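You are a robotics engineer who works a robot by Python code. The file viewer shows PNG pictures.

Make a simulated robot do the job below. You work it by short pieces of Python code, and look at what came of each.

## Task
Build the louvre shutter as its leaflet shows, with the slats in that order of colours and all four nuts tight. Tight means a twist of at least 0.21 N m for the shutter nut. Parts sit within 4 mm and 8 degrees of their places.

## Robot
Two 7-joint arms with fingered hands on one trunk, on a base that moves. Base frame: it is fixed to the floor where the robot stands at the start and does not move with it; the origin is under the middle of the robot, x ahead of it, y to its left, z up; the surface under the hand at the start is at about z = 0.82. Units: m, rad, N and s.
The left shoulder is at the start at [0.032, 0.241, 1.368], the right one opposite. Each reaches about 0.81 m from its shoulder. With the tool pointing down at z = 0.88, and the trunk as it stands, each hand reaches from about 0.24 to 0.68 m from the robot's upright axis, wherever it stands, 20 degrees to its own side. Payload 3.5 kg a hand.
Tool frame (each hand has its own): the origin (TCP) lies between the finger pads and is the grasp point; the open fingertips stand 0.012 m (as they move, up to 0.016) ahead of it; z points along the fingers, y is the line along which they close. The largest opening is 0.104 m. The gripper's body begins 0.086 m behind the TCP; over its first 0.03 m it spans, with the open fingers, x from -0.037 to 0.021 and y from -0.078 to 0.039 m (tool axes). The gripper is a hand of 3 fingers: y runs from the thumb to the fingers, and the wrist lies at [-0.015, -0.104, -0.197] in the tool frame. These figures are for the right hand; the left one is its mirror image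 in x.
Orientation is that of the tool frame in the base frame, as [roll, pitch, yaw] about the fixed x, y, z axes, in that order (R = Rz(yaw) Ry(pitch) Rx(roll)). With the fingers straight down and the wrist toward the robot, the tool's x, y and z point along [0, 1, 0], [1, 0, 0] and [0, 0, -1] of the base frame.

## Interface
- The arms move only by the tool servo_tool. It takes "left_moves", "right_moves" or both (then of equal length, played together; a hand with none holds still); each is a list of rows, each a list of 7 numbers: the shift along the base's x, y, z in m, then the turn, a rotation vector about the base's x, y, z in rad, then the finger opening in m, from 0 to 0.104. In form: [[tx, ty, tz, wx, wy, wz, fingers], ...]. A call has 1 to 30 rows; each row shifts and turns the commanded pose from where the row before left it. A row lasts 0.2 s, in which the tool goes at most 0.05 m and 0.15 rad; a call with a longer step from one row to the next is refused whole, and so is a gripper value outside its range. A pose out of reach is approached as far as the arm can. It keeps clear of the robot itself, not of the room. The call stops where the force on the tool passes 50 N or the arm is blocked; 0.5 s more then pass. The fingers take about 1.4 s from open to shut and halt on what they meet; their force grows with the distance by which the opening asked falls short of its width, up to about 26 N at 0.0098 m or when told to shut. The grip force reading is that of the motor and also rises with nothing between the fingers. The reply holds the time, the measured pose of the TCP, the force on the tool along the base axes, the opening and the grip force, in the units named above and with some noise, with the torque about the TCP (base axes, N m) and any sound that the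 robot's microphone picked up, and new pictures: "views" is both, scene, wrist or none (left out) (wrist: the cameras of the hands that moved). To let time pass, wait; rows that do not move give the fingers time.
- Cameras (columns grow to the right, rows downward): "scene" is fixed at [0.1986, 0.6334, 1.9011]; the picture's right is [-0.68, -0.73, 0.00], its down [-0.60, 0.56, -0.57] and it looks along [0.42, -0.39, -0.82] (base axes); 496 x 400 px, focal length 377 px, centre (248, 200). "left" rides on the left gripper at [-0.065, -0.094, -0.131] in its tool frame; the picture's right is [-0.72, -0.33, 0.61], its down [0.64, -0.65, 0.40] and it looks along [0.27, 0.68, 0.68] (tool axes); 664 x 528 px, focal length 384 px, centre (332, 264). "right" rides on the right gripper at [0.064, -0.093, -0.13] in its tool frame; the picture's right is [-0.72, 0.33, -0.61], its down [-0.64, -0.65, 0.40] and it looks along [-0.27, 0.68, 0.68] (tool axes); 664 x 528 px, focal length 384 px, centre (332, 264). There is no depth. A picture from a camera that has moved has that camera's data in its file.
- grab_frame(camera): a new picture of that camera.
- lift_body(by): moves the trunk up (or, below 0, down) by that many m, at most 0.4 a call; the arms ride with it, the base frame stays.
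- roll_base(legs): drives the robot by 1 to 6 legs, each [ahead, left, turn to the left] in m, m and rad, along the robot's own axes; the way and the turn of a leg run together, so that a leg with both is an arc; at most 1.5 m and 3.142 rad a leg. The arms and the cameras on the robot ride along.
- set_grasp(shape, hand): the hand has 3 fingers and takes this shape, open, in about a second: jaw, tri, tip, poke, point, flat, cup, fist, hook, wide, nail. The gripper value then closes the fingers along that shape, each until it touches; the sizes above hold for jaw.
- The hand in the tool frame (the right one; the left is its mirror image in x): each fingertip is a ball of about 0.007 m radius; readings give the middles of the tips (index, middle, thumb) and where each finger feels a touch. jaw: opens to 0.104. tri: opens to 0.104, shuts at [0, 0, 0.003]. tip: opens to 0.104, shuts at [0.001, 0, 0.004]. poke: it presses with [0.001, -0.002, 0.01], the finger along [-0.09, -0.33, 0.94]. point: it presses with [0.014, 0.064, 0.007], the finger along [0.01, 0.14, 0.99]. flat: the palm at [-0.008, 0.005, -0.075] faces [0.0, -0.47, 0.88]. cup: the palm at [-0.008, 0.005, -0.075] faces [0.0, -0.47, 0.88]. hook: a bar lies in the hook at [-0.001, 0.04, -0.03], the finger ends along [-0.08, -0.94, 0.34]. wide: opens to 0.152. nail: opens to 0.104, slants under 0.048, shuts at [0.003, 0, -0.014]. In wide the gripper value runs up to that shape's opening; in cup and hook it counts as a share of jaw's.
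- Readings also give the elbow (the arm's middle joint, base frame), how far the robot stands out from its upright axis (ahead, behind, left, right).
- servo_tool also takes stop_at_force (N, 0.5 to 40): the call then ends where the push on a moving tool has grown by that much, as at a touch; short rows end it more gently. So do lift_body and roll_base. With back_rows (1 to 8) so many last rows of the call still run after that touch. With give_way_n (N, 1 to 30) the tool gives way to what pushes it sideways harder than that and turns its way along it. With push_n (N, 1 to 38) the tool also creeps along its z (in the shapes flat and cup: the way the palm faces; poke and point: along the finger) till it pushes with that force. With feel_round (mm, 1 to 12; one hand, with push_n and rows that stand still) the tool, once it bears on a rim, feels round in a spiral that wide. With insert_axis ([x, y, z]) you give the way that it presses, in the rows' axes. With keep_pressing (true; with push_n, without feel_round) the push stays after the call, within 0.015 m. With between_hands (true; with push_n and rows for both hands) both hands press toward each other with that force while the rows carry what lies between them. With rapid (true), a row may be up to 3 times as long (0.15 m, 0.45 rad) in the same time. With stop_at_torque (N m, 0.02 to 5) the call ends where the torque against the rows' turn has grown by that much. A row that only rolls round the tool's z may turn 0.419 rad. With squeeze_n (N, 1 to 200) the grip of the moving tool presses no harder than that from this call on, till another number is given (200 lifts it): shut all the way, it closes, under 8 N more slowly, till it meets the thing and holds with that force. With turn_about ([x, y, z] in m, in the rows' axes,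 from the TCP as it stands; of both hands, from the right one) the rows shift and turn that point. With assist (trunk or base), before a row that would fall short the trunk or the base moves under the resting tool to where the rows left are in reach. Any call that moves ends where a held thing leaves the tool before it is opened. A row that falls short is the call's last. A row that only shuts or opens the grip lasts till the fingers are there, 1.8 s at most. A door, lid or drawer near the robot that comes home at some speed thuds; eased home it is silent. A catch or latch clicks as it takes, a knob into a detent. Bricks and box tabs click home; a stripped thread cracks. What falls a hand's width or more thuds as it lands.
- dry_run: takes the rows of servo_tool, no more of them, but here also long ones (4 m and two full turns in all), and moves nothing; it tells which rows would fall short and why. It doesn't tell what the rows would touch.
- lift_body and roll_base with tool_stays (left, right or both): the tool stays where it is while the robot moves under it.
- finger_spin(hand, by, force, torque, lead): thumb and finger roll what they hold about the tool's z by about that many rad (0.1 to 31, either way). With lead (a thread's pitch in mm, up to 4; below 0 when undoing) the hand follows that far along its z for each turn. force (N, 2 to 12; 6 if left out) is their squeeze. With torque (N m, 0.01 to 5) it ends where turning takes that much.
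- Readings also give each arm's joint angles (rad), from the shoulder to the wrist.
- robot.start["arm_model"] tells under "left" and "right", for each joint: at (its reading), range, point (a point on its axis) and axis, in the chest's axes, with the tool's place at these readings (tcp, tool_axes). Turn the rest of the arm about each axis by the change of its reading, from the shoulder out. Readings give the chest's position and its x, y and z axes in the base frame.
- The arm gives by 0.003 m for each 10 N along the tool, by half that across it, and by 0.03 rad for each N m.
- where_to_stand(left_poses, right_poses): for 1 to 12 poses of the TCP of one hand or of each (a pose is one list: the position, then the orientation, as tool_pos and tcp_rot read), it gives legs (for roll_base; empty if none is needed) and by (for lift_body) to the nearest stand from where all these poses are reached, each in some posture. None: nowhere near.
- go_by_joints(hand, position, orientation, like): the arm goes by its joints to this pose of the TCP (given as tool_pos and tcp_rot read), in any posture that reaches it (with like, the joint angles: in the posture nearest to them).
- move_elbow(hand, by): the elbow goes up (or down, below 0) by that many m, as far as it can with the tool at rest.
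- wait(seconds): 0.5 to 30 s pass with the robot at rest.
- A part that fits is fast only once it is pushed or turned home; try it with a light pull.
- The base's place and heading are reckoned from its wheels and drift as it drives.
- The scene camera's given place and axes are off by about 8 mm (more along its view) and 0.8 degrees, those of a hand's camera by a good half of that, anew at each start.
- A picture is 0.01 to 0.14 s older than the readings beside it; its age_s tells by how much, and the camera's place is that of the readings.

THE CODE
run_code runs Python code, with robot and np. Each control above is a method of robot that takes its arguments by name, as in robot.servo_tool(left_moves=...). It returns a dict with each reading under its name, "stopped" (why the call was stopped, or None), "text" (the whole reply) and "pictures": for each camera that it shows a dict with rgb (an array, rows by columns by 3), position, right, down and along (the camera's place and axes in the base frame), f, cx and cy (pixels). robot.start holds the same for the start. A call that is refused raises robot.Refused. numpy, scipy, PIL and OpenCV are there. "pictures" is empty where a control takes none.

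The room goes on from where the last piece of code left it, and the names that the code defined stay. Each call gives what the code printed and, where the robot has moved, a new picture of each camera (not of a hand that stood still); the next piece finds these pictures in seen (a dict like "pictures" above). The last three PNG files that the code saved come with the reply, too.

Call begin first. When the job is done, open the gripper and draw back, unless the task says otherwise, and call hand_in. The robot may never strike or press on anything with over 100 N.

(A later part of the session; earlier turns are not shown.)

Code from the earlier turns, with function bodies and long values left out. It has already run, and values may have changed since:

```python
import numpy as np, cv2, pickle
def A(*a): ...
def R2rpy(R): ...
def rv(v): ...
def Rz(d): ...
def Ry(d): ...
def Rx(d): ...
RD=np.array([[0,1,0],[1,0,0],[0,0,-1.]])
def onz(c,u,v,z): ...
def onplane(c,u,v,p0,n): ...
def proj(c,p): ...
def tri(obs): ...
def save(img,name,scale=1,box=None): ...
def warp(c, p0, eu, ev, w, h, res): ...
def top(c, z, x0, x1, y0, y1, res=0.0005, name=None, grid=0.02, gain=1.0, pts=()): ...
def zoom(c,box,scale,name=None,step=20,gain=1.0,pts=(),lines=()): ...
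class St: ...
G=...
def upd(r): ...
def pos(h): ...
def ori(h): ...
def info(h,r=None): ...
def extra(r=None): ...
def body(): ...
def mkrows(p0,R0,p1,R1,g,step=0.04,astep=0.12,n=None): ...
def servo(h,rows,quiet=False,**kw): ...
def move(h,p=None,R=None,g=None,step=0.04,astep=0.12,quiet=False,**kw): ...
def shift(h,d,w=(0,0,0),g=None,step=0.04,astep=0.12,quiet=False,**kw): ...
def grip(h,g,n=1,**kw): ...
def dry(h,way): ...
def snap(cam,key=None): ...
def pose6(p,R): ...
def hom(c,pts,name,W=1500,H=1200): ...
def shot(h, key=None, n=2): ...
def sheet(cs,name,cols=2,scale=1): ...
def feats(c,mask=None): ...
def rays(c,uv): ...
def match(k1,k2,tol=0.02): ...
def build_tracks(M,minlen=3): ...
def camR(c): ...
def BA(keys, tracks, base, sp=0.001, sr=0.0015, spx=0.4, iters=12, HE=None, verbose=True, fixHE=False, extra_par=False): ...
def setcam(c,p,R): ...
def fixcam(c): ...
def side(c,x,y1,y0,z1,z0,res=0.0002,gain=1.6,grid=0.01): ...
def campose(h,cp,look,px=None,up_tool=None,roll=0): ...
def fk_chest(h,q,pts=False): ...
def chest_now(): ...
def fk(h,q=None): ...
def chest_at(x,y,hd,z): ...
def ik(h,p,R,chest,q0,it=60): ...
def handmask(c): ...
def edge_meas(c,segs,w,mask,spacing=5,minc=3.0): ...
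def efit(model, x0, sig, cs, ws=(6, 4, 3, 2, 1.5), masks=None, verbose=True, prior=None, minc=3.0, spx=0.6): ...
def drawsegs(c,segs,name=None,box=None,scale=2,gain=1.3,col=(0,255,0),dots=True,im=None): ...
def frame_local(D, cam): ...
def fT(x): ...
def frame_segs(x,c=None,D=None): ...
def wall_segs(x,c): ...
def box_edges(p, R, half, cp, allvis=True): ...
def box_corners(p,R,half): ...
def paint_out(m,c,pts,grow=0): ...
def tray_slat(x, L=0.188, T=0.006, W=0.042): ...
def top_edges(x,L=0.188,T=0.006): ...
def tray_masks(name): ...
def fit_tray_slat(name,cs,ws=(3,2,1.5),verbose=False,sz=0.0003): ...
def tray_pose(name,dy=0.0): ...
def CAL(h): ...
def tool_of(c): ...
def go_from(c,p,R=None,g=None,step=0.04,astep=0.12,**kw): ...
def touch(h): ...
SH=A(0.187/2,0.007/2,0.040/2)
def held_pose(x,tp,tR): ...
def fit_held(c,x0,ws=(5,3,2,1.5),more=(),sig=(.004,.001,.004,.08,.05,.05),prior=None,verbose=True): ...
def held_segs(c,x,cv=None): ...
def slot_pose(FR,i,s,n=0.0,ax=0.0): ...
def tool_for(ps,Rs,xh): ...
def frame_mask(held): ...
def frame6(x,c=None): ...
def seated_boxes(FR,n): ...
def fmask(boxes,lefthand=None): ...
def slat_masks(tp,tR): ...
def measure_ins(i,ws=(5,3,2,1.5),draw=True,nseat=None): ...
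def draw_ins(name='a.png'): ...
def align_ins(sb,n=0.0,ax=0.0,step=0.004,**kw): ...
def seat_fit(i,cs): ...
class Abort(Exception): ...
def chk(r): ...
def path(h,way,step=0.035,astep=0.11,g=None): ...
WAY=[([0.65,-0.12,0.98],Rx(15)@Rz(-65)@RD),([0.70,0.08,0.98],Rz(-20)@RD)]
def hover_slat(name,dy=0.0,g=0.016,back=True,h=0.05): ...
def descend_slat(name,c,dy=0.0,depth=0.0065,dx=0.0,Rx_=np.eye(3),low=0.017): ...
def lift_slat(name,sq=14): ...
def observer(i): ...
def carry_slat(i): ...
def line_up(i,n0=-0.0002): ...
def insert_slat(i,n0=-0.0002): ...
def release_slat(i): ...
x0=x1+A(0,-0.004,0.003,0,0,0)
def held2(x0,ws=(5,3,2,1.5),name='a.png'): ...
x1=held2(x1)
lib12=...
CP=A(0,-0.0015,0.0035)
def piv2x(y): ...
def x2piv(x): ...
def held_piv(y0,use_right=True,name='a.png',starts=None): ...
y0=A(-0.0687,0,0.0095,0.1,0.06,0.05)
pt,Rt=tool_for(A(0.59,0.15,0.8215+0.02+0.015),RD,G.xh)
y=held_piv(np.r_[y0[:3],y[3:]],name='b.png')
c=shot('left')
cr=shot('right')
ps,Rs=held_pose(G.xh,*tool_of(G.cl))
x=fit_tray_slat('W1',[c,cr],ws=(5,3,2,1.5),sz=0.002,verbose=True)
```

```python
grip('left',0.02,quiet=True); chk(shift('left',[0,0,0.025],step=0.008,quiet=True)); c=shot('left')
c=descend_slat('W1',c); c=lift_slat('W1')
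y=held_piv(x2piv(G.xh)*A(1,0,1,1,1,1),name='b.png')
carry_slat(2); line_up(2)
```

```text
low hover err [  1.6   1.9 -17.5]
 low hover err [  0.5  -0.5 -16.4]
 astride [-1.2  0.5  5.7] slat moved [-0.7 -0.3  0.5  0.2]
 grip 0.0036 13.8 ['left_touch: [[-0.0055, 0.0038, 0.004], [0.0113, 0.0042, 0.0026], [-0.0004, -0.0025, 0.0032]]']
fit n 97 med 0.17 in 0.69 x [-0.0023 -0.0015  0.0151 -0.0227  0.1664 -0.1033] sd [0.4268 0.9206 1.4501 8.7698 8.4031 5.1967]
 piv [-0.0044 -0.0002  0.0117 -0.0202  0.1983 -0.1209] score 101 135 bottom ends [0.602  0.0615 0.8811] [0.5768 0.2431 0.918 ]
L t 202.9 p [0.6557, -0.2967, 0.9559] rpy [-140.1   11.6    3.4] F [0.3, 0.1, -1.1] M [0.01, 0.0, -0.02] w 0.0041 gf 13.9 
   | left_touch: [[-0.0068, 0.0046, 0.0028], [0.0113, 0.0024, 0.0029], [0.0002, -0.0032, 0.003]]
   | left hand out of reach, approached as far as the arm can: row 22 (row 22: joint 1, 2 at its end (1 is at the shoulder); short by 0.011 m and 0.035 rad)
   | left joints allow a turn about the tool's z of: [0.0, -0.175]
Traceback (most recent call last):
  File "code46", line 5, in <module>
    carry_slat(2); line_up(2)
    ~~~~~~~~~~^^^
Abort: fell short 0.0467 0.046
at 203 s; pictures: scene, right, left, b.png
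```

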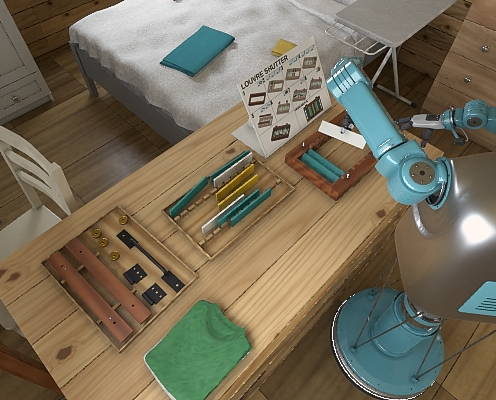

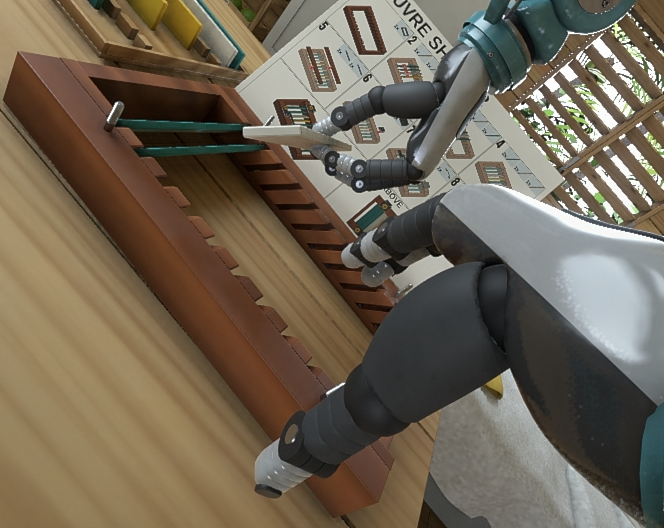

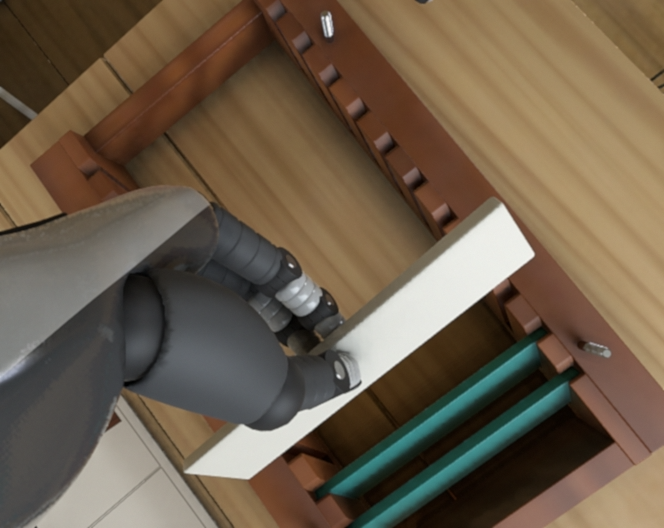

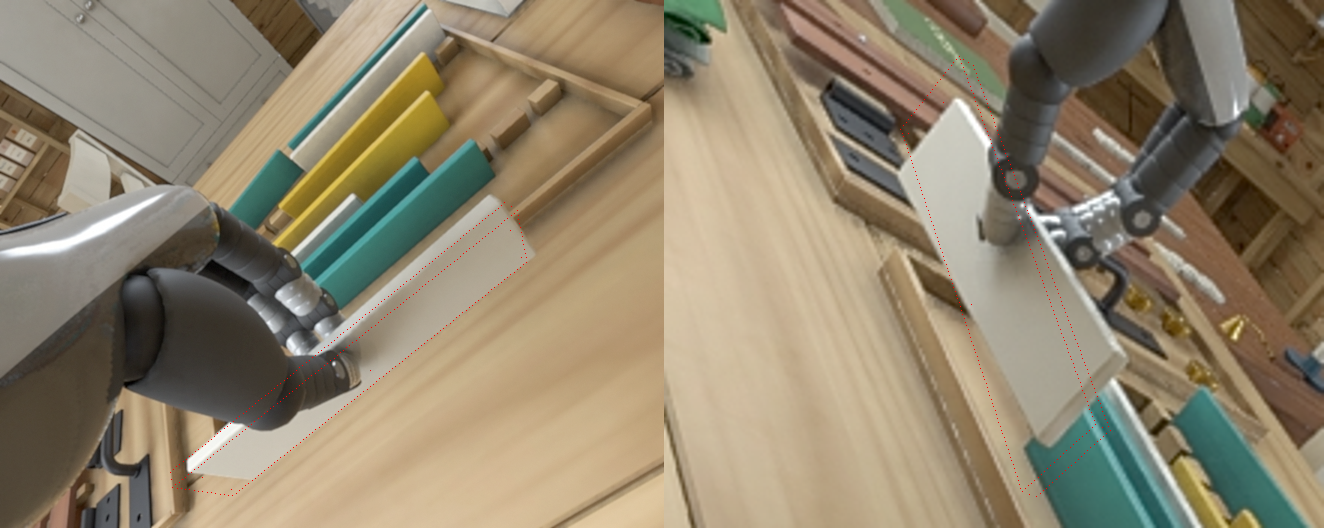

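```python
print(G.r['left_joint angles'],G.r['left_elbow'])
STARTS=[(a,b,c) for a in (0,0.06) for b in (-0.03,0,0.03) for c in (-0.04,0,0.04)]
y0=A(0.001,0,0.0108,0.03,0,0)
y=held_piv(y0,starts=STARTS)
pt,Rt=tool_for(*slot_pose(G.FR,2,-0.042),G.xh)
q,e,el=ik('left',pt+[0,-0.015,0.045],Rt,chest_now(),[0.988,0.845,-0.757,1.646,1.089,-1.857,-0.124]); print(q,e,el)
```

```text
[-1.136, 2.564, 0.641, 1.148, -0.759, 1.183, 2.69] [0.5924, -0.1201, 1.2882]
 piv [ 0.0016  0.0012  0.0096  0.0481  0.0043 -0.0114] score 121 163 bottom ends [ 0.5596 -0.2812  0.9506] [ 0.7427 -0.2694  0.9143]
[ 1.5551  0.7999 -1.5415  1.3997  1.5047 -1.5009 -0.0998] 3.277512736773403e-16 [ 0.6098 -0.0692  1.197 ]
at 204 s; pictures: scene, a.png
```

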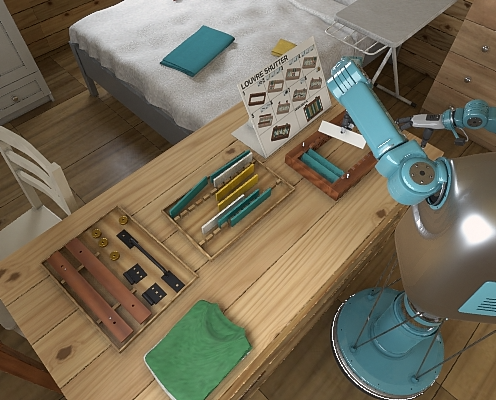

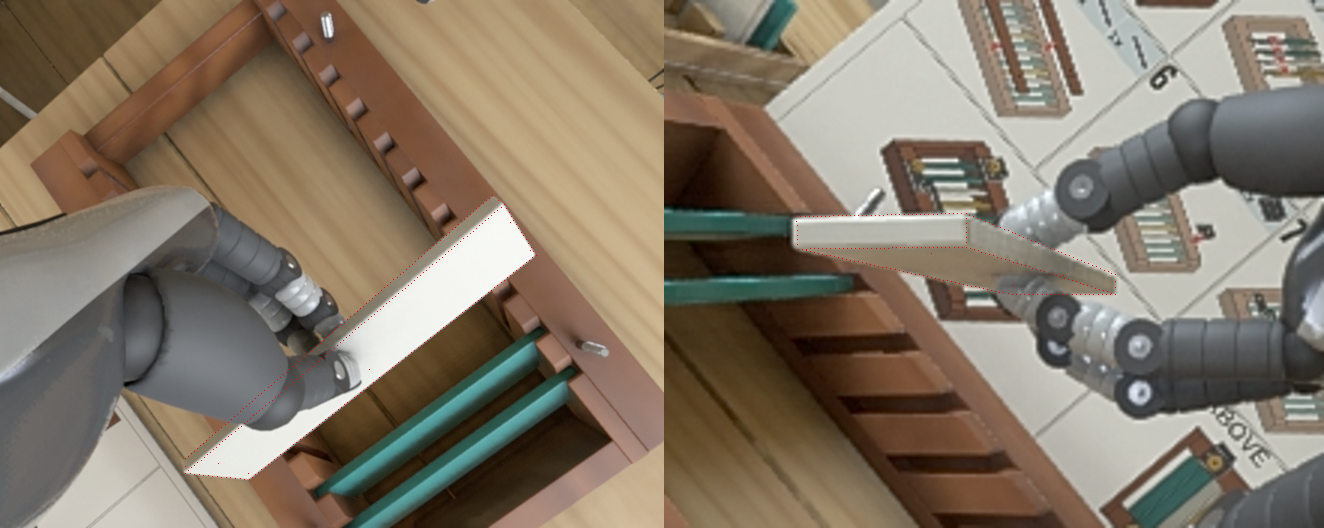

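```python
way=WAY+[([0.64,0.12,1.0],RD)]
r=dry('left',way)
for w in way:
    path('left',[w],step=0.03,astep=0.1); print(G.r['left_joint angles'],G.r['left_elbow'])
```

```text
every row is in reach
left fingertips at the last pose, as now bent (base frame): [[0.648, 0.114, 0.998], [0.648, 0.131, 0.998], [0.631, 0.12, 0.998]]
[-0.278, 2.543, -0.517, 2.204, -0.949, -0.037, 3.028] [0.5259, 0.0113, 1.4447]
[0.466, 2.342, -1.391, 2.129, -0.384, -0.115, 2.541] [0.4553, 0.1791, 1.4104]
[0.454, 2.531, -1.518, 2.365, -0.147, -0.33, 2.546] [0.4122, 0.166, 1.4492]
at 209 s; pictures: scene, left
```

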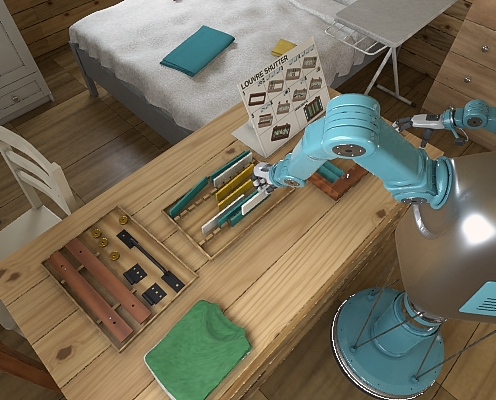

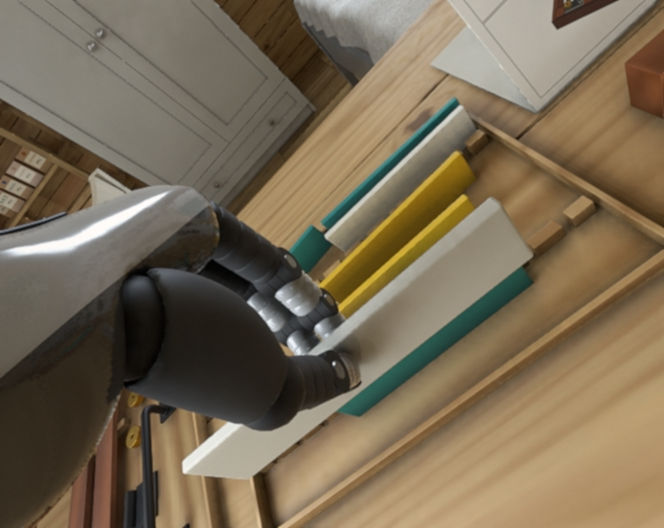

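```python
for i in range(3):
    if G.r['left_elbow'][2]<1.16: break
    r=upd(robot.move_elbow(hand='left',by=float(max(-0.15,1.13-G.r['left_elbow'][2])))); print(G.r['left_joint angles'],G.r['left_elbow']); info('left'); extra()
```

```text
[1.382, 2.548, -1.67, 2.363, 0.97, -0.766, 1.018] [0.3153, 0.2744, 1.2988]
L t 211.3 p [0.6421, 0.1212, 1.0005] rpy [179.6  -0.1  90.1] F [0.6, 0.7, -0.6] M [0.01, 0.02, 0.01] w 0.0044 gf 13.5 
   | left_touch: [[-0.0062, 0.0042, 0.003], [0.011, 0.0044, 0.0025], [0.0003, -0.0031, 0.003]]
[1.51, 2.559, -1.688, 2.363, 0.991, -0.86, 0.932] [0.305, 0.2852, 1.2653]
L t 212.0 p [0.6422, 0.1209, 1.0007] rpy [179.5  -0.1  89.9] F [0.3, 0.0, -0.1] M [-0.01, 0.04, 0.01] w 0.0044 gf 14.4 
   | left_touch: [[-0.0064, 0.0042, 0.0029], [0.0117, 0.0039, 0.003], [0.0005, -0.0035, 0.0022]]
   | left hand out of reach, approached as far as the arm can: row 1
[1.532, 2.559, -1.695, 2.363, 0.99, -0.878, 0.92] [0.3081, 0.2812, 1.2619]
L t 212.6 p [0.6422, 0.1213, 1.0007] rpy [179.5  -0.1  90. ] F [0.5, 0.5, -1.5] M [-0.01, -0.02, 0.01] w 0.0044 gf 14.1 
   | left_touch: [[-0.0054, 0.0043, 0.0038], [0.0111, 0.0047, 0.0027], [-0.0009, -0.0036, 0.0026]]
   | left hand out of reach, approached as far as the arm can: row 1
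at 213 s; pictures: scene
```

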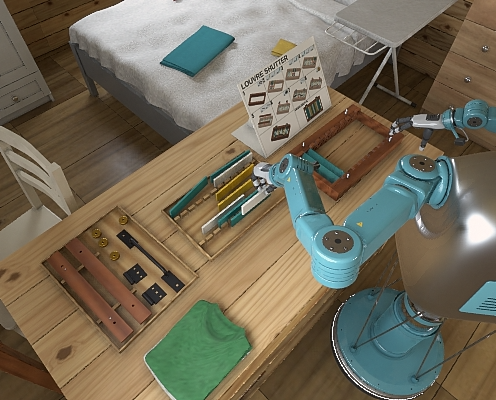

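```python
qn=A(G.r['left_joint angles'])
def simjoint(h,q0,q1,n=9):
    for t in np.linspace(0,1,n):
        q=q0+(A(q1)-q0)*t; cp,C=chest_now(); p,R,Ps,_=fk_chest(h,q,True); print('  ',cp+C@p,np.round(np.degrees(R2rpy(C@R))),cp+C@Ps[3])
for p,R in [([0.72,0.08,1.0],Rz(-20)@RD),([0.66,-0.05,1.0],Rz(-40)@RD)]:
    for q0 in ([0.2,1.0,0,1.9,0.9,-1.3,0.3],[0.9,1.2,-0.7,1.9,1.2,-1.4,0.1]):
        q,e,el=ik('left',p,R,chest_now(),q0); print(q,round(e,4),el)
    simjoint('left',qn,q)
```

```text
[-0.5373  0.6983  1.2496  2.0511  1.0052 -1.5074  0.083 ] 0.0 [0.3994 0.2115 1.0563]
[ 0.8728  2.2852 -1.4369  2.0509  1.365  -0.3101  0.6478] 0.0 [0.4246 0.2307 1.3621]
   [0.6415 0.1202 1.0015] [180.  -0.  90.] [0.3075 0.2826 1.2632]
   [0.6505 0.1194 1.0042] [-180.   -1.   87.] [0.3201 0.28   1.2817]
   [0.6598 0.1171 1.0064] [-180.   -1.   84.] [0.3336 0.276  1.2988]
   [0.6695 0.1134 1.0078] [-179.   -1.   82.] [0.3478 0.2707 1.3141]
   [0.6795 0.1085 1.0084] [-179.   -1.   79.] [0.3626 0.2643 1.3277]
   [0.6896 0.1024 1.008 ] [-179.   -1.   77.] [0.3778 0.2569 1.3393]
   [0.6997 0.0955 1.0065] [-179.   -1.   74.] [0.3933 0.2487 1.349 ]
   [0.7099 0.088  1.0038] [-180.   -0.   72.] [0.409  0.2399 1.3566]
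   [0.72 0.08 1.  ] [180.  -0.  70.] [0.4246 0.2307 1.3621]
[-0.5265  0.7794  1.0048  2.3231  1.0674 -1.4733  0.1959] 0.0 [0.421  0.2081 1.0642]
[ 0.9198  2.1595 -1.2827  2.3228  1.1096 -0.4815  0.7798] 0.0 [0.4524 0.2279 1.3378]
   [0.6415 0.1202 1.0015] [180.  -0.  90.] [0.3075 0.2826 1.2632]
   [0.6521 0.1059 1.0099] [179.  -2.  85.] [0.3247 0.2801 1.2803]
   [0.6608 0.0885 1.0157] [178.  -3.  80.] [0.3426 0.2759 1.2954]
   [0.6673 0.0686 1.0188] [178.  -4.  75.] [0.361  0.2703 1.3084]
   [0.6714 0.0468 1.0193] [179.  -4.  70.] [0.3796 0.2634 1.3191]
   [0.6728 0.0234 1.0173] [179.  -4.  65.] [0.3983 0.2555 1.3275]
   [ 0.6713 -0.0008  1.0132] [179.  -3.  60.] [0.4168 0.2468 1.3334]
   [ 0.6671 -0.0254  1.0073] [180.  -2.  55.] [0.4349 0.2375 1.3368]
   [ 0.66 -0.05  1.  ] [180.   0.  50.] [0.4524 0.2279 1.3378]
at 213 s; pictures: none, as the robot has not moved
```

```python
for p,R in [([0.65,-0.14,0.99],Rx(20)@Rz(-70)@RD),([0.65,-0.22,0.99],Rx(30)@Rz(-85)@RD)]:
    q,e,el=ik('left',p,R,chest_now(),[1.2,1.2,-1.1,1.9,1.3,-1.5,0]); print(q,round(e,4),el); simjoint('left',qn,q)
```

```text
[ 0.98    1.6059 -0.9671  2.1355  1.3635 -1.1903  0.1962] 0.0 [0.5569 0.1589 1.2367]
   [0.6415 0.1202 1.0015] [180.  -0.  90.] [0.3075 0.2826 1.2632]
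   [0.6599 0.1009 1.0115] [-179.   -6.   82.] [0.3454 0.279  1.2766]
   [0.6749 0.0751 1.0178] [-177.  -10.   73.] [0.383  0.2708 1.2857]
   [0.6852 0.044  1.0203] [-174.  -13.   64.] [0.4194 0.2584 1.29  ]
   [0.6901 0.009  1.0191] [-170.  -14.   54.] [0.4539 0.2426 1.2892]
   [ 0.689  -0.0282  1.0145] [-167.  -14.   45.] [0.4855 0.224  1.2833]
   [ 0.6818 -0.0663  1.0075] [-164.  -13.   36.] [0.5136 0.2034 1.2724]
   [ 0.6686 -0.104   0.999 ] [-162.  -10.   27.] [0.5376 0.1815 1.2567]
   [ 0.65 -0.14  0.99] [-161.   -7.   19.] [0.5569 0.1589 1.2367]
[ 1.4863  1.188  -1.3954  1.8137  1.4581 -1.4623 -0.0006] 0.0 [0.6063 0.0481 1.2112]
   [0.6415 0.1202 1.0015] [180.  -0.  90.] [0.3075 0.2826 1.2632]
   [0.6638 0.0933 0.996 ] [-177.   -4.   81.] [0.3593 0.2791 1.2602]
   [0.6824 0.0598 0.9917] [-173.   -7.   71.] [0.4096 0.2669 1.2559]
   [0.6957 0.0204 0.9884] [-168.   -9.   61.] [0.457  0.2464 1.2503]
   [ 0.7025 -0.0239  0.9861] [-164.  -10.   51.] [0.5    0.2182 1.2437]
   [ 0.7018 -0.0717  0.9849] [-160.  -10.   39.] [0.5374 0.1831 1.2363]
   [ 0.693  -0.1214  0.9851] [-156.   -8.   28.] [0.5682 0.1423 1.2282]
   [ 0.6757 -0.1714  0.9867] [-152.   -6.   16.] [0.5913 0.0968 1.2197]
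   [ 0.65 -0.22  0.99] [-150.   -2.    4.] [0.6063 0.0481 1.2112]
at 213 s; pictures: none, as the robot has not moved
```

```python
r=upd(robot.go_by_joints(hand='left',position=[float(v) for v in p],orientation=[float(v) for v in R2rpy(R)],like=[float(v) for v in q])); info('left'); extra(); print(G.r['left_joint angles'],G.r['left_elbow'])
pt,Rt=tool_for(*slot_pose(G.FR,2,-0.042),G.xh)
path('left',[(pt+[0,-0.015,0.04],Rt),(pt,Rt)],step=0.02,astep=0.08); print(G.r['left_joint angles'],G.r['left_elbow'])
y=held_piv(np.r_[y[:3],0.03,0,0],starts=STARTS,name='b.png')
line_up(2)
```

```text
L t 215.6 p [0.6499, -0.2195, 0.9897] rpy [-150.5   -2.6    4.4] F [0.5, -0.6, -0.2] M [-0.01, -0.01, 0.01] w 0.0043 gf 14.0 
   | left_touch: [[-0.0061, 0.0043, 0.0031], [0.011, 0.0038, 0.0028], [0.0004, -0.0028, 0.0035]]
[1.449, 1.189, -1.335, 1.82, 1.449, -1.485, 0.002] [0.6082, 0.0501, 1.2043]
[1.356, 0.817, -1.403, 1.408, 1.374, -1.477, -0.117] [0.6068, -0.0591, 1.1611]
 piv [ 0.0022  0.0018  0.0089  0.0729 -0.01    0.0002] score 163 194 bottom ends [ 0.5547 -0.2708  0.8843] [ 0.7416 -0.2707  0.8808]
frame [ 0.6482 -0.3314 -0.0004  0.866 ] n 214/0.79 240/0.91 slat q 0.83 R-L [-0.2 -0.3 -1.8  1.1]
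 xh [ 0.0017 -0.0001  0.0129  0.0744 -0.0057  0.0076]  mono diff [ 0.1 -0.4 -0.7 -3.6 -3.5  2.4]
 bottom near [ -0.4  -0.6 -23.1] far [ -0.5   2.9 -21.1] rot deg [ 1.69 -0.61  1.1 ]
frame [ 0.6487 -0.3316  0.0009  0.8659] n 209/0.79 241/0.93 slat q 0.80 R-L [-0.6 -0.1 -2.9  1.1]
 xh [ 0.0018 -0.0002  0.0127  0.075  -0.0081  0.0092]  mono diff [ 0.1 -0.3 -0.4 -1.7  0.4 -0.3]
 bottom near [ -0.8  -1.9 -10.9] far [ -0.8  -1.2 -10.3] rot deg [ 0.33 -0.18  0.2 ]
frame [ 0.6487 -0.3317 -0.0011  0.8666] n 207/0.82 240/0.93 slat q 0.81 R-L [-0.7 -0.  -1.2  0.5]
 xh [ 0.0018 -0.0002  0.0127  0.0759 -0.0083  0.0092]  mono diff [ 0.1 -0.3 -0.5 -2.5 -0.4  0.2]
 bottom near [ 0.8 -0.4 -7.2] far [ 0.8 -0.5 -7.4] rot deg [ 0.06  0.04 -0.04]
frame [ 0.6483 -0.3319 -0.0003  0.8658] n 204/0.83 240/0.94 slat q 0.78 R-L [-0.3  0.2 -1.8  1.3]
 xh [ 0.0021 -0.0003  0.013   0.0877  0.0125 -0.0224]  mono diff [ 0.   0.1  0.1  0.2 -4.7  3.4]
 bottom near [ 1.5  2.6 -5.3] far [ 1.3 -3.5 -9.1] rot deg [ 0.74  1.17 -1.87]
frame [ 0.6492 -0.3317 -0.      0.8654] n 201/0.83 241/0.93 slat q 0.83 R-L [-1.2  0.  -2.1  1.6]
 xh [ 0.0025 -0.0004  0.0127  0.0834  0.0183 -0.0161]  mono diff [ 0.1 -0.2 -0.4 -1.7 -0.4  0.2]
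 bottom near [ 0.1  0.3 -7.9] far [ 0.1  1.4 -8.2] rot deg [-0.58  0.09  0.32]
frame [ 0.6484 -0.3317 -0.0006  0.8666] n 203/0.82 242/0.93 slat q 0.83 R-L [-0.3 -0.  -1.6  0.5]
 xh [ 0.0025 -0.0005  0.0127  0.0842  0.0186 -0.0162]  mono diff [ 0.1 -0.2 -0.3 -1.7 -1.6  1. ]
 bottom near [ 0.  -1.3 -6.9] far [ 0.  -0.2 -7.3] rot deg [0.11 0.11 0.33]
Traceback (most recent call last):
  File "code52", line 6, in <module>
    line_up(2)
    ~~~~~~~^^^
Abort: not lined up
at 228 s; pictures: scene, left, b.png, a.png
```

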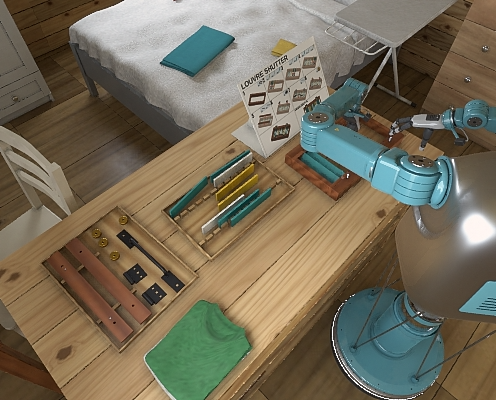

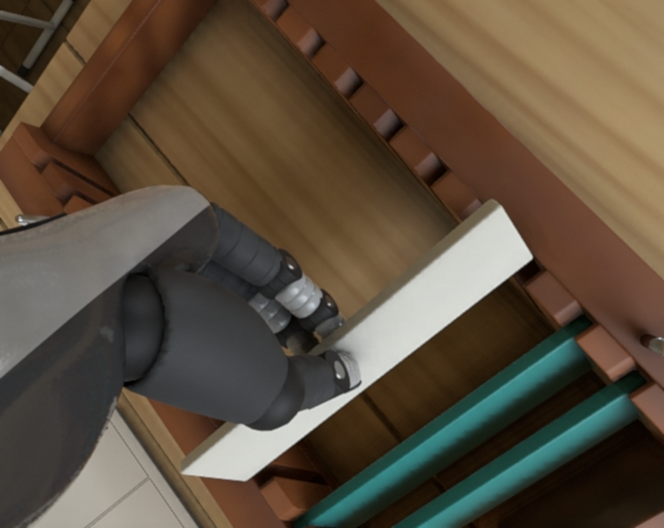

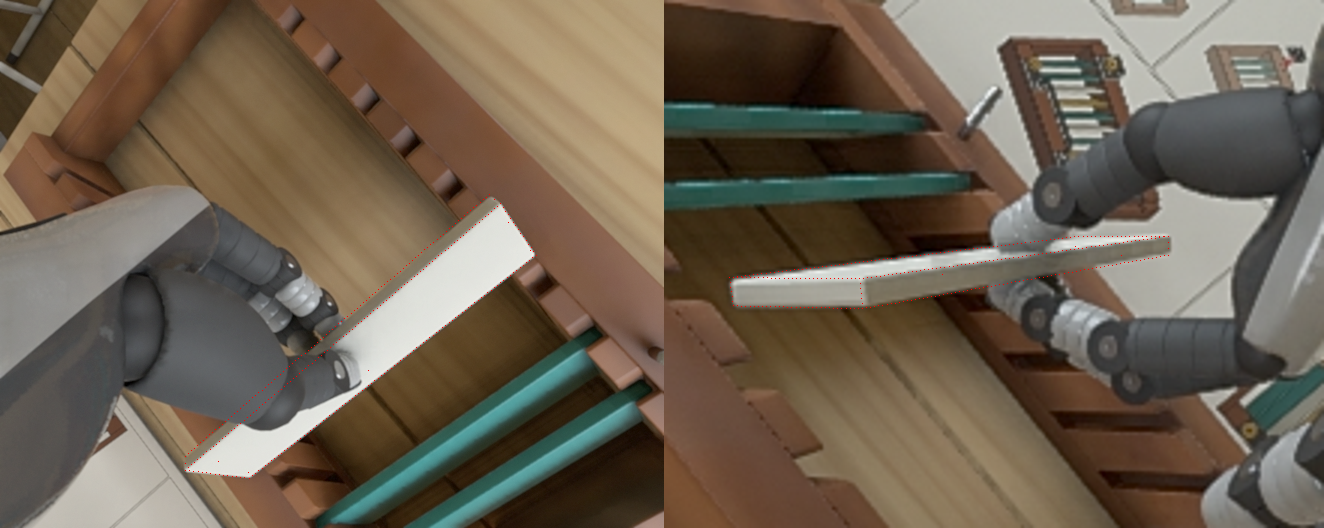

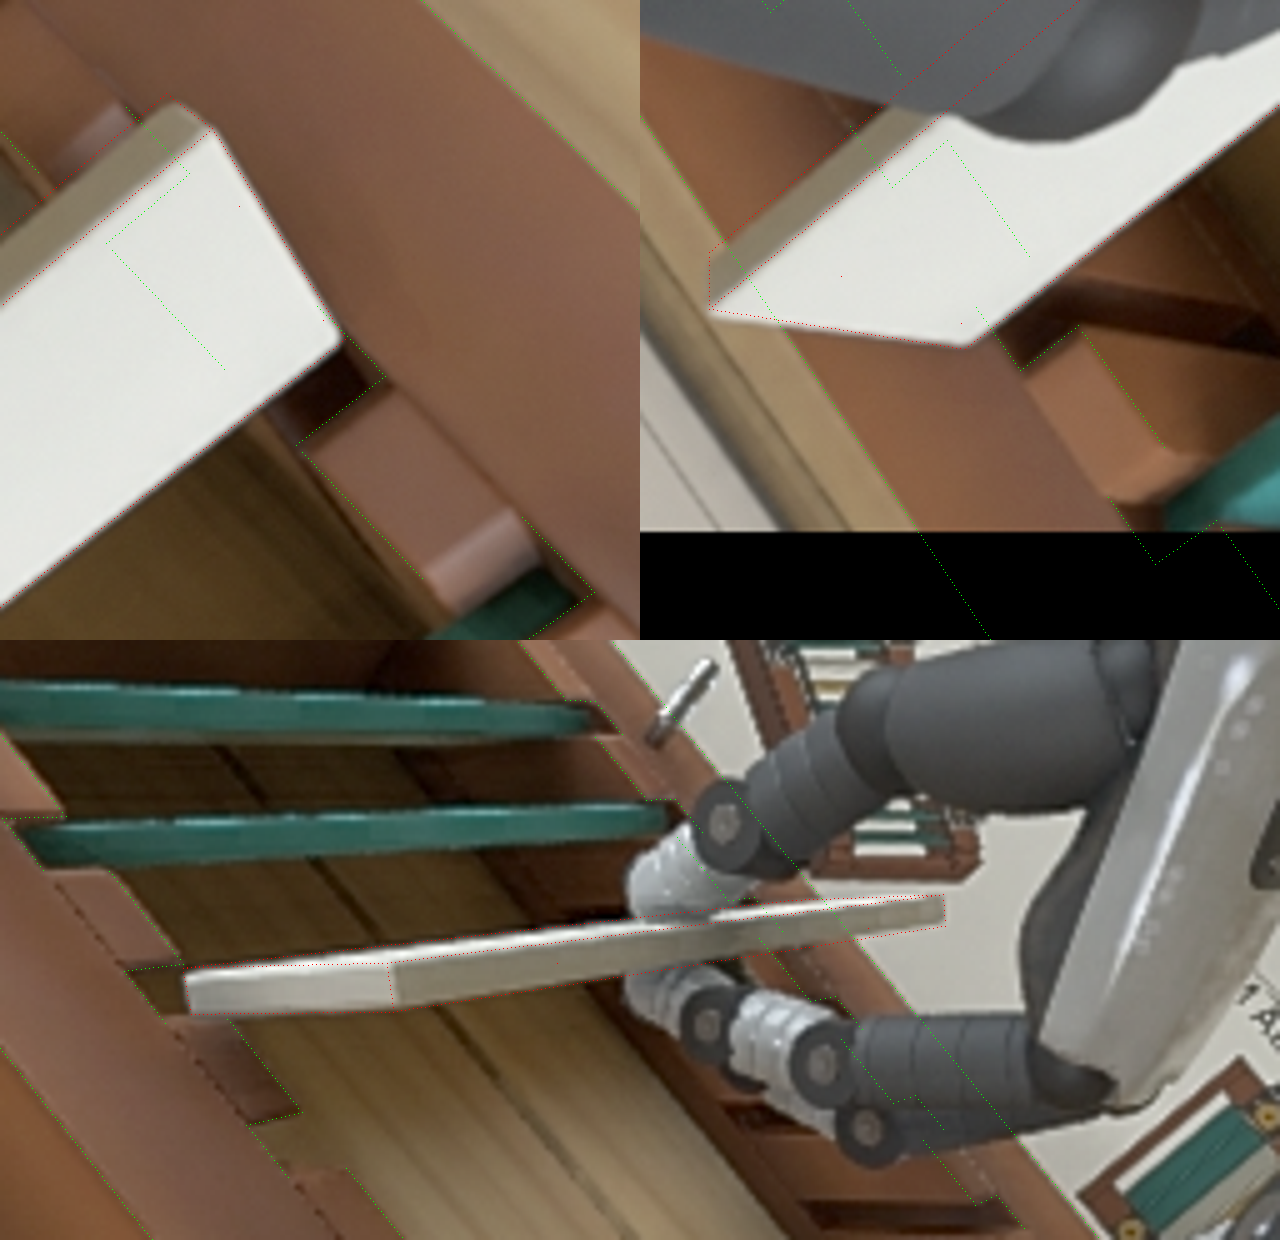

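```python
insert_slat(2,n0=-0.0004); release_slat(2)
```

```text
frame [ 0.6487 -0.3317 -0.0007  0.8658] n 182/0.80 236/0.93 slat q 0.84 R-L [-0.7  0.  -1.5  1.2]
 xh [ 0.0024 -0.0006  0.0135  0.0928  0.0258 -0.021 ]  mono diff [-0.3  0.6  0.6 15.9 13.8 -8. ]
 bottom near [-0.9 -0.  15. ] far [-0.9 -1.  14.3] rot deg [ 0.66  0.23 -0.29]
L t 233.7 p [0.646, -0.2509, 0.863] rpy [-144.7    1.5    0. ] F [-2.9, -0.9, 1.3] M [-0.02, -0.03, -0.02] w 0.0032 gf 13.8 
   | left_touch: [[-0.0052, 0.0048, 0.0035], [0.0104, 0.0031, 0.0029], [0.0006, -0.003, 0.003]]
   | left joints allow a turn about the tool's z of: [1.047, -1.745]
seat 2 [ 24.7   0.5  -0.    0.  -33.6   0.1]
at 238 s; pictures: scene, left, a.png, b.png
```

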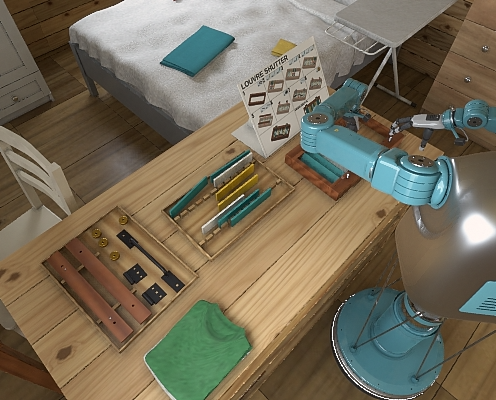

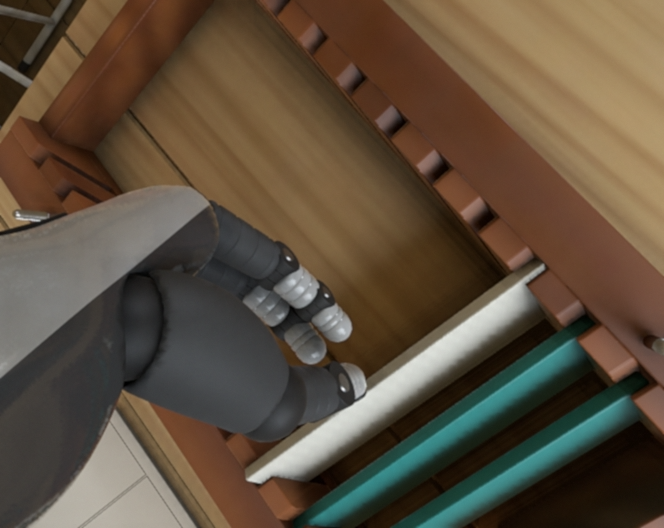

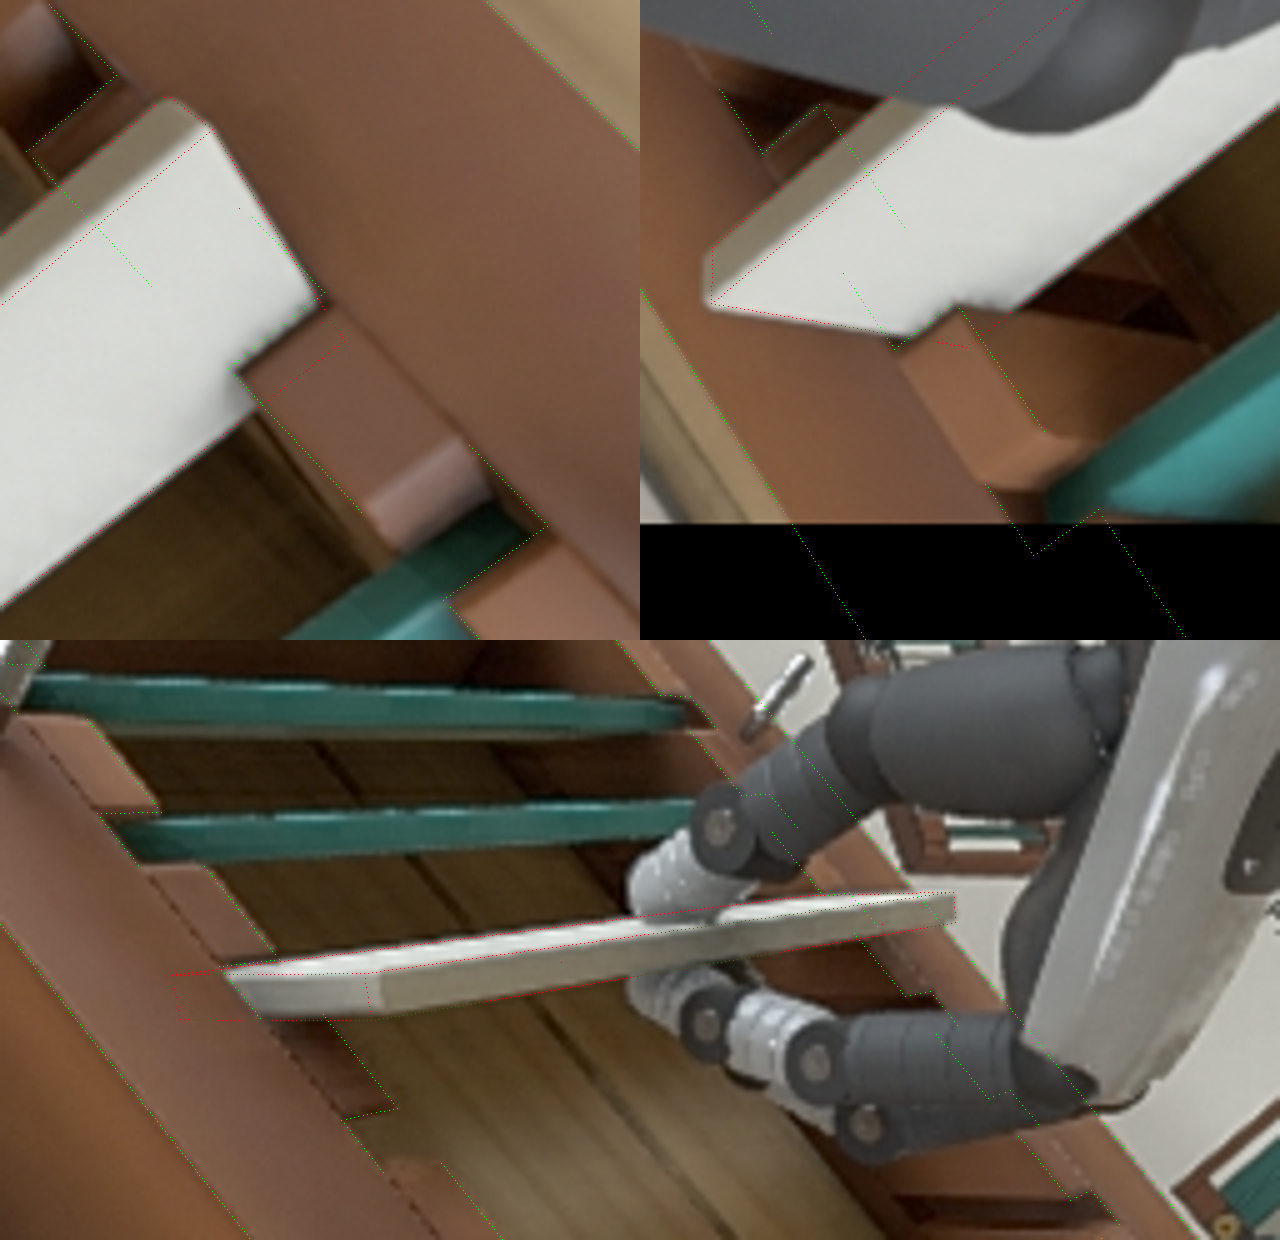

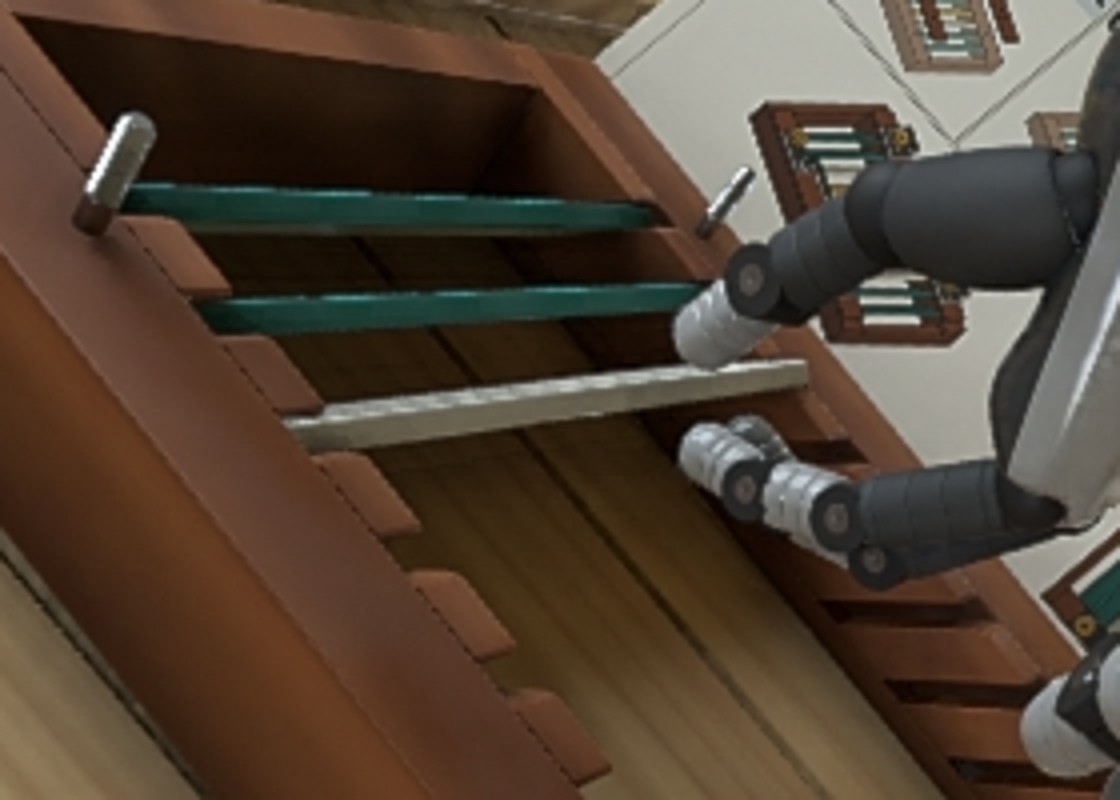

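```python
def seat_view(i,name='a.png'):
    cl=shot('left'); cr=shot('right'); ims=[]
    fl=efit(frame_segs,G.FR,[.003,.003,.01,.001],[cl],ws=(3,2,1.5),masks=fmask(seated_boxes(G.FR,i+1)),verbose=False)
    fr=efit(frame_segs,G.FR,[.002,.002,.003,.001],[cr],ws=(3,2,1.5),masks=fmask(seated_boxes(G.FR,i+1),tool_of(cl)),verbose=False)
    for c,f,hw,sc,e in ((cl,fl,50,4,-1),(cl,fl,50,4,1),(cr,fr,25,8,1)):
        S=[]
        for j in range(max(0,i-1),i+1):
            p,R=slot_pose(f,j,0.026); q=[p+R@A(a*SH[0],b*SH[1],-SH[2]) for a,b in((-1,-1),(-1,1),(1,1),(1,-1))]; S+=[(q[k],q[(k+1)%4]) for k in range(4)]
        u,v=proj(c,p+R@A(e*SH[0],0,-SH[2])); box=(int(u)-hw,int(v)-hw,int(u)+hw,int(v)+hw)
        ims.append(np.array(drawsegs(c,S,box=box,scale=sc,col=(255,0,0))))
    save(np.hstack(ims),name); return cl,fl
seat_view(2)
```

```text
at 239 s; pictures: scene, a.png
```

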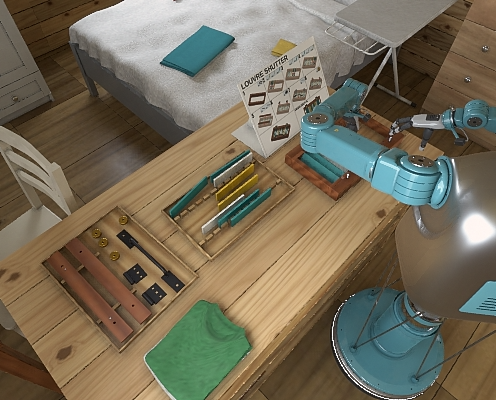

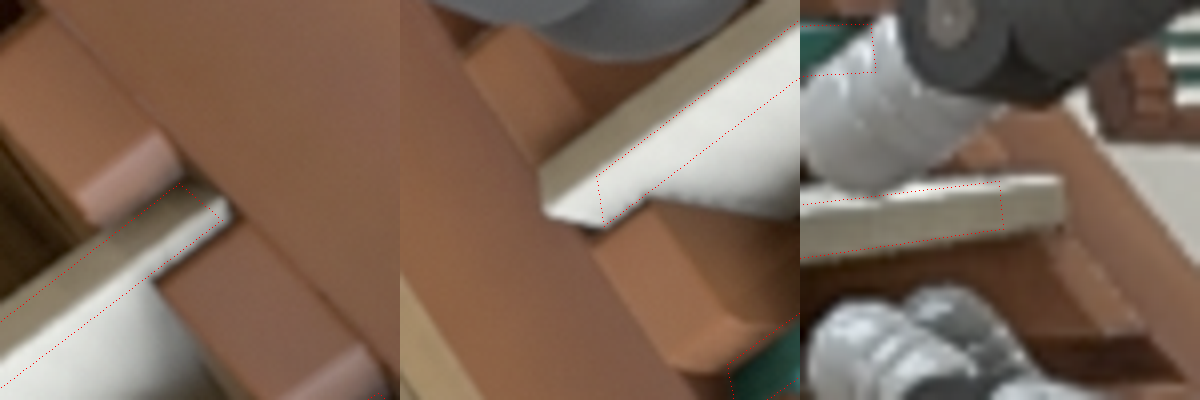

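```python
def press_slat(i,ax,s0=-0.032,s1=0.000,f=5):
    c=shot('left'); p,R=slot_pose(G.FR,i,s0,0.0007,ax)
    chk(go_from(c,p,R,g=0.0,step=0.015,quiet=True)); grip('left',0.0,quiet=True); c=shot('left')
    p,R=slot_pose(G.FR,i,s1,0.0007,ax); r=go_from(c,p,R,step=0.002,stop_at_force=f)
    p0,R0=slot_pose(G.FR,i,0); print(' TCP in slot axes',np.round(R0.T@(pos('left')-p0)*1000,1))
    shift('left',R0@A(0,0,-0.03),step=0.01,quiet=True)
press_slat(2,0.052)
c=shot('left'); go_from(c,*slot_pose(G.FR,2,-0.045),g=0.016,quiet=True); seat_view(2)
```

```text
L t 245.5 p [0.7017, -0.2591, 0.8689] rpy [-140.1   -0.3    0.2] F [0.2, -2.4, 1.8] M [-0.02, 0.0, -0.01] w 0.0 gf 4.8 
   | left joints allow a turn about the tool's z of: [0.524, -2.443]
 TCP in slot axes [53.1  1.  -3.7]
at 250 s; pictures: scene, left, a.png
```

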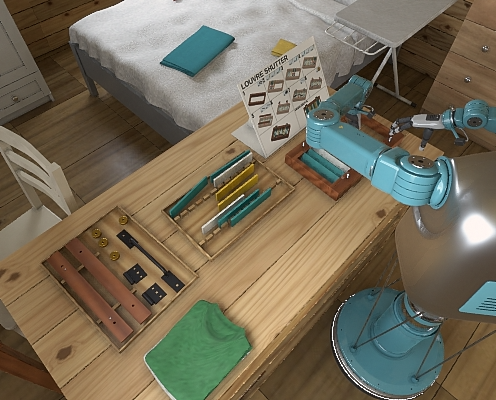

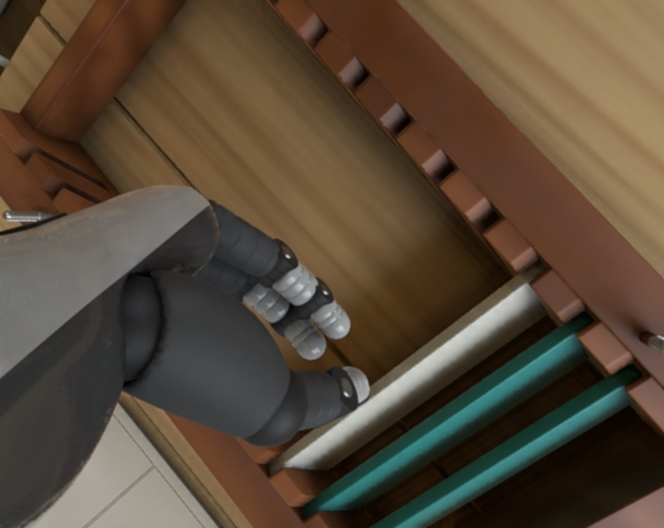

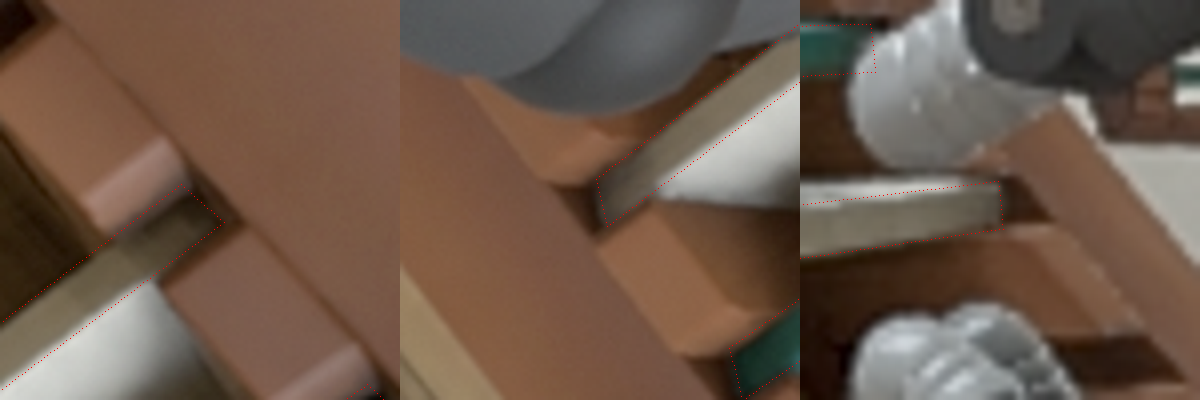

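```python
lib13=r'''
def joint_plan(h,p,R,like):
    q,e,el=ik(h,p,R,chest_now(),like); q0=A(G.r[h+'_joint angles']); cp,C=chest_now(); T=[];E=[]
    for t in np.linspace(0,1,21):
        pp,RR,Ps,_=fk_chest(h,q0+(q-q0)*t,True); T.append(cp+C@pp); E.append(cp+C@Ps[3])
    T=np.array(T);E=np.array(E); return q,e,T,E
def joint_go(h,p,R,like,zmin=0.94,ok=None):
    q,e,T,E=joint_plan(h,p,R,like)
    if e>0.002 or T[:,2].min()<zmin or E[:,2].min()<0.98 or (ok is not None and not ok(T)): print(q,e,T[::2]); raise Abort('joint way not clear')
    r=upd(robot.go_by_joints(hand=h,position=[float(v) for v in p],orientation=[float(v) for v in R2rpy(R)],like=[float(v) for v in q])); chk(r)
    print(' joints',G.r[h+'_joint angles'],'elbow',G.r[h+'_elbow'])
def clear_leaflet(T): return not np.any((T[:,0]>0.76)&(T[:,1]<0.02))
QF=[1.45,1.19,-1.34,1.82,1.45,-1.49,0]
def carry_slat(i):
    observer(i)
    path('left',[([min(pos('left')[0],0.74),max(pos('left')[1],0.08),0.99],RD)],step=0.03)
    y=max(G.FR[1]+0.1377-0.031*i-0.03,G.r['robot x, y, heading'][1]-0.11)
    joint_go('left',[0.65,y,0.99],Rx(30)@Rz(-85)@RD,QF,ok=clear_leaflet)
    pt,Rt=tool_for(*slot_pose(G.FR,i,-0.042),G.xh)
    path('left',[(pt+[0,-0.015,0.04],Rt),(pt,Rt)],step=0.025,astep=0.08)
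    held_piv(np.r_[G.y0[:3],0.05,0,0],starts=STARTS,name='b.png')
def lift_slat(name,sq=14):
    G.y0=x2piv(G.xh); G.y0[1]=0; G.y0[3:]=[0.04,0,0]
    grip('left',0.0,1,squeeze_n=sq,quiet=True); print(' grip',G.r['left_gripper_width'],G.r['left_finger_force'],touch('left'))
    chk(shift('left',[0,0,0.016],step=0.004,quiet=True,stop_at_force=5)); chk(shift('left',[0,0,0.065],step=0.02,quiet=True))
    y=held_piv(G.y0,use_right=False,starts=STARTS); G.slats.pop(name,None)
    if not touch('left') or np.abs(y[3:]).max()>0.15: raise Abort('held fit odd')
    G.xh=piv2x(np.r_[y[:3],0.06,np.clip(y[4:],-0.02,0.02)])
def line_up(i,n0=-0.0004):
    measure_ins(i,draw=False)
    for k in range(7):
        chk(align_ins(-0.011 if k==0 else -0.007,n=n0,quiet=True)); I=measure_ins(i,draw=False)
        if k>0 and max(abs(I['near'][1]-n0),abs(I['far'][1]-n0))<0.0009 and abs(I['bot'][0])<0.001 and abs(I['near'][2]-I['far'][2])<0.003 and abs(I['e'][0])<0.03 and min(I['q'])>0.65: draw_ins(); return True
    draw_ins(); raise Abort('not lined up')
def insert_slat(i,n0=-0.0004):
    chk(align_ins(0.012,n=n0,step=0.002,stop_at_force=3,quiet=True)); I=measure_ins(i)
    if min(I['near'][2],I['far'][2])<0.007: raise Abort('an end is not in')
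    Rs=I['Rsl']; chk(shift('left',Rs@A(-0.5*I['bot'][0],0,0.027-I['bot'][2]),step=0.003,stop_at_force=4))
    r=upd(robot.wait(seconds=0.5)); Fx=r['left_mean force'][0]; print(' Fx',Fx)
    chk(shift('left',Rs@A(np.clip(Fx*0.0007,-0.001,0.001) if abs(Fx)>0.6 else 0,0,0.0145),step=0.003,stop_at_force=4))
def release_slat(i):
    Rs=G.ins['Rsl']; grip('left',0.012,1,quiet=True); chk(shift('left',Rs@A(0,0,-0.045),step=0.012,quiet=True,stop_at_force=5))
    seat_view(i,'b.png')
'''
open('lib13.py','w').write(lib13); exec(lib13)
c=hover_slat('Y2'); c=descend_slat('Y2',c); extra(); lift_slat('Y2')
```

```text
Y2 [0.8163 0.0874 0.0538 0.8674] moved [ 0.5 -0.8 -1.2 -0.4] q 0.99 [1.485, 1.904, -1.836, 1.682, 0.939, -0.703, 1.105] [0.4952, 0.2247, 1.2336]
 low hover err [ -2.3  -0.7 -18.6]
 astride [-0.7  1.2  7.5] slat moved [ 0.1  0.2 -0.4 -0.5]
   | left_mean force: [-0.65, -0.4, 0.02]
   | right_mean force: [-0.16, -0.03, 0.13]
 grip 0.0006 14.3 ['left_touch: [[-0.0054, 0.0029, 0.0039], [0.0111, 0.0025, 0.0049], [0.0002, -0.0036, 0.0032]]']
 piv [ 0.001   0.0002  0.0085  0.0337 -0.0125 -0.0529] score 142 168 bottom ends [ 0.824  -0.0058  0.9082] [0.8029 0.18   0.9063]
at 263 s; pictures: scene, left, a.png
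```

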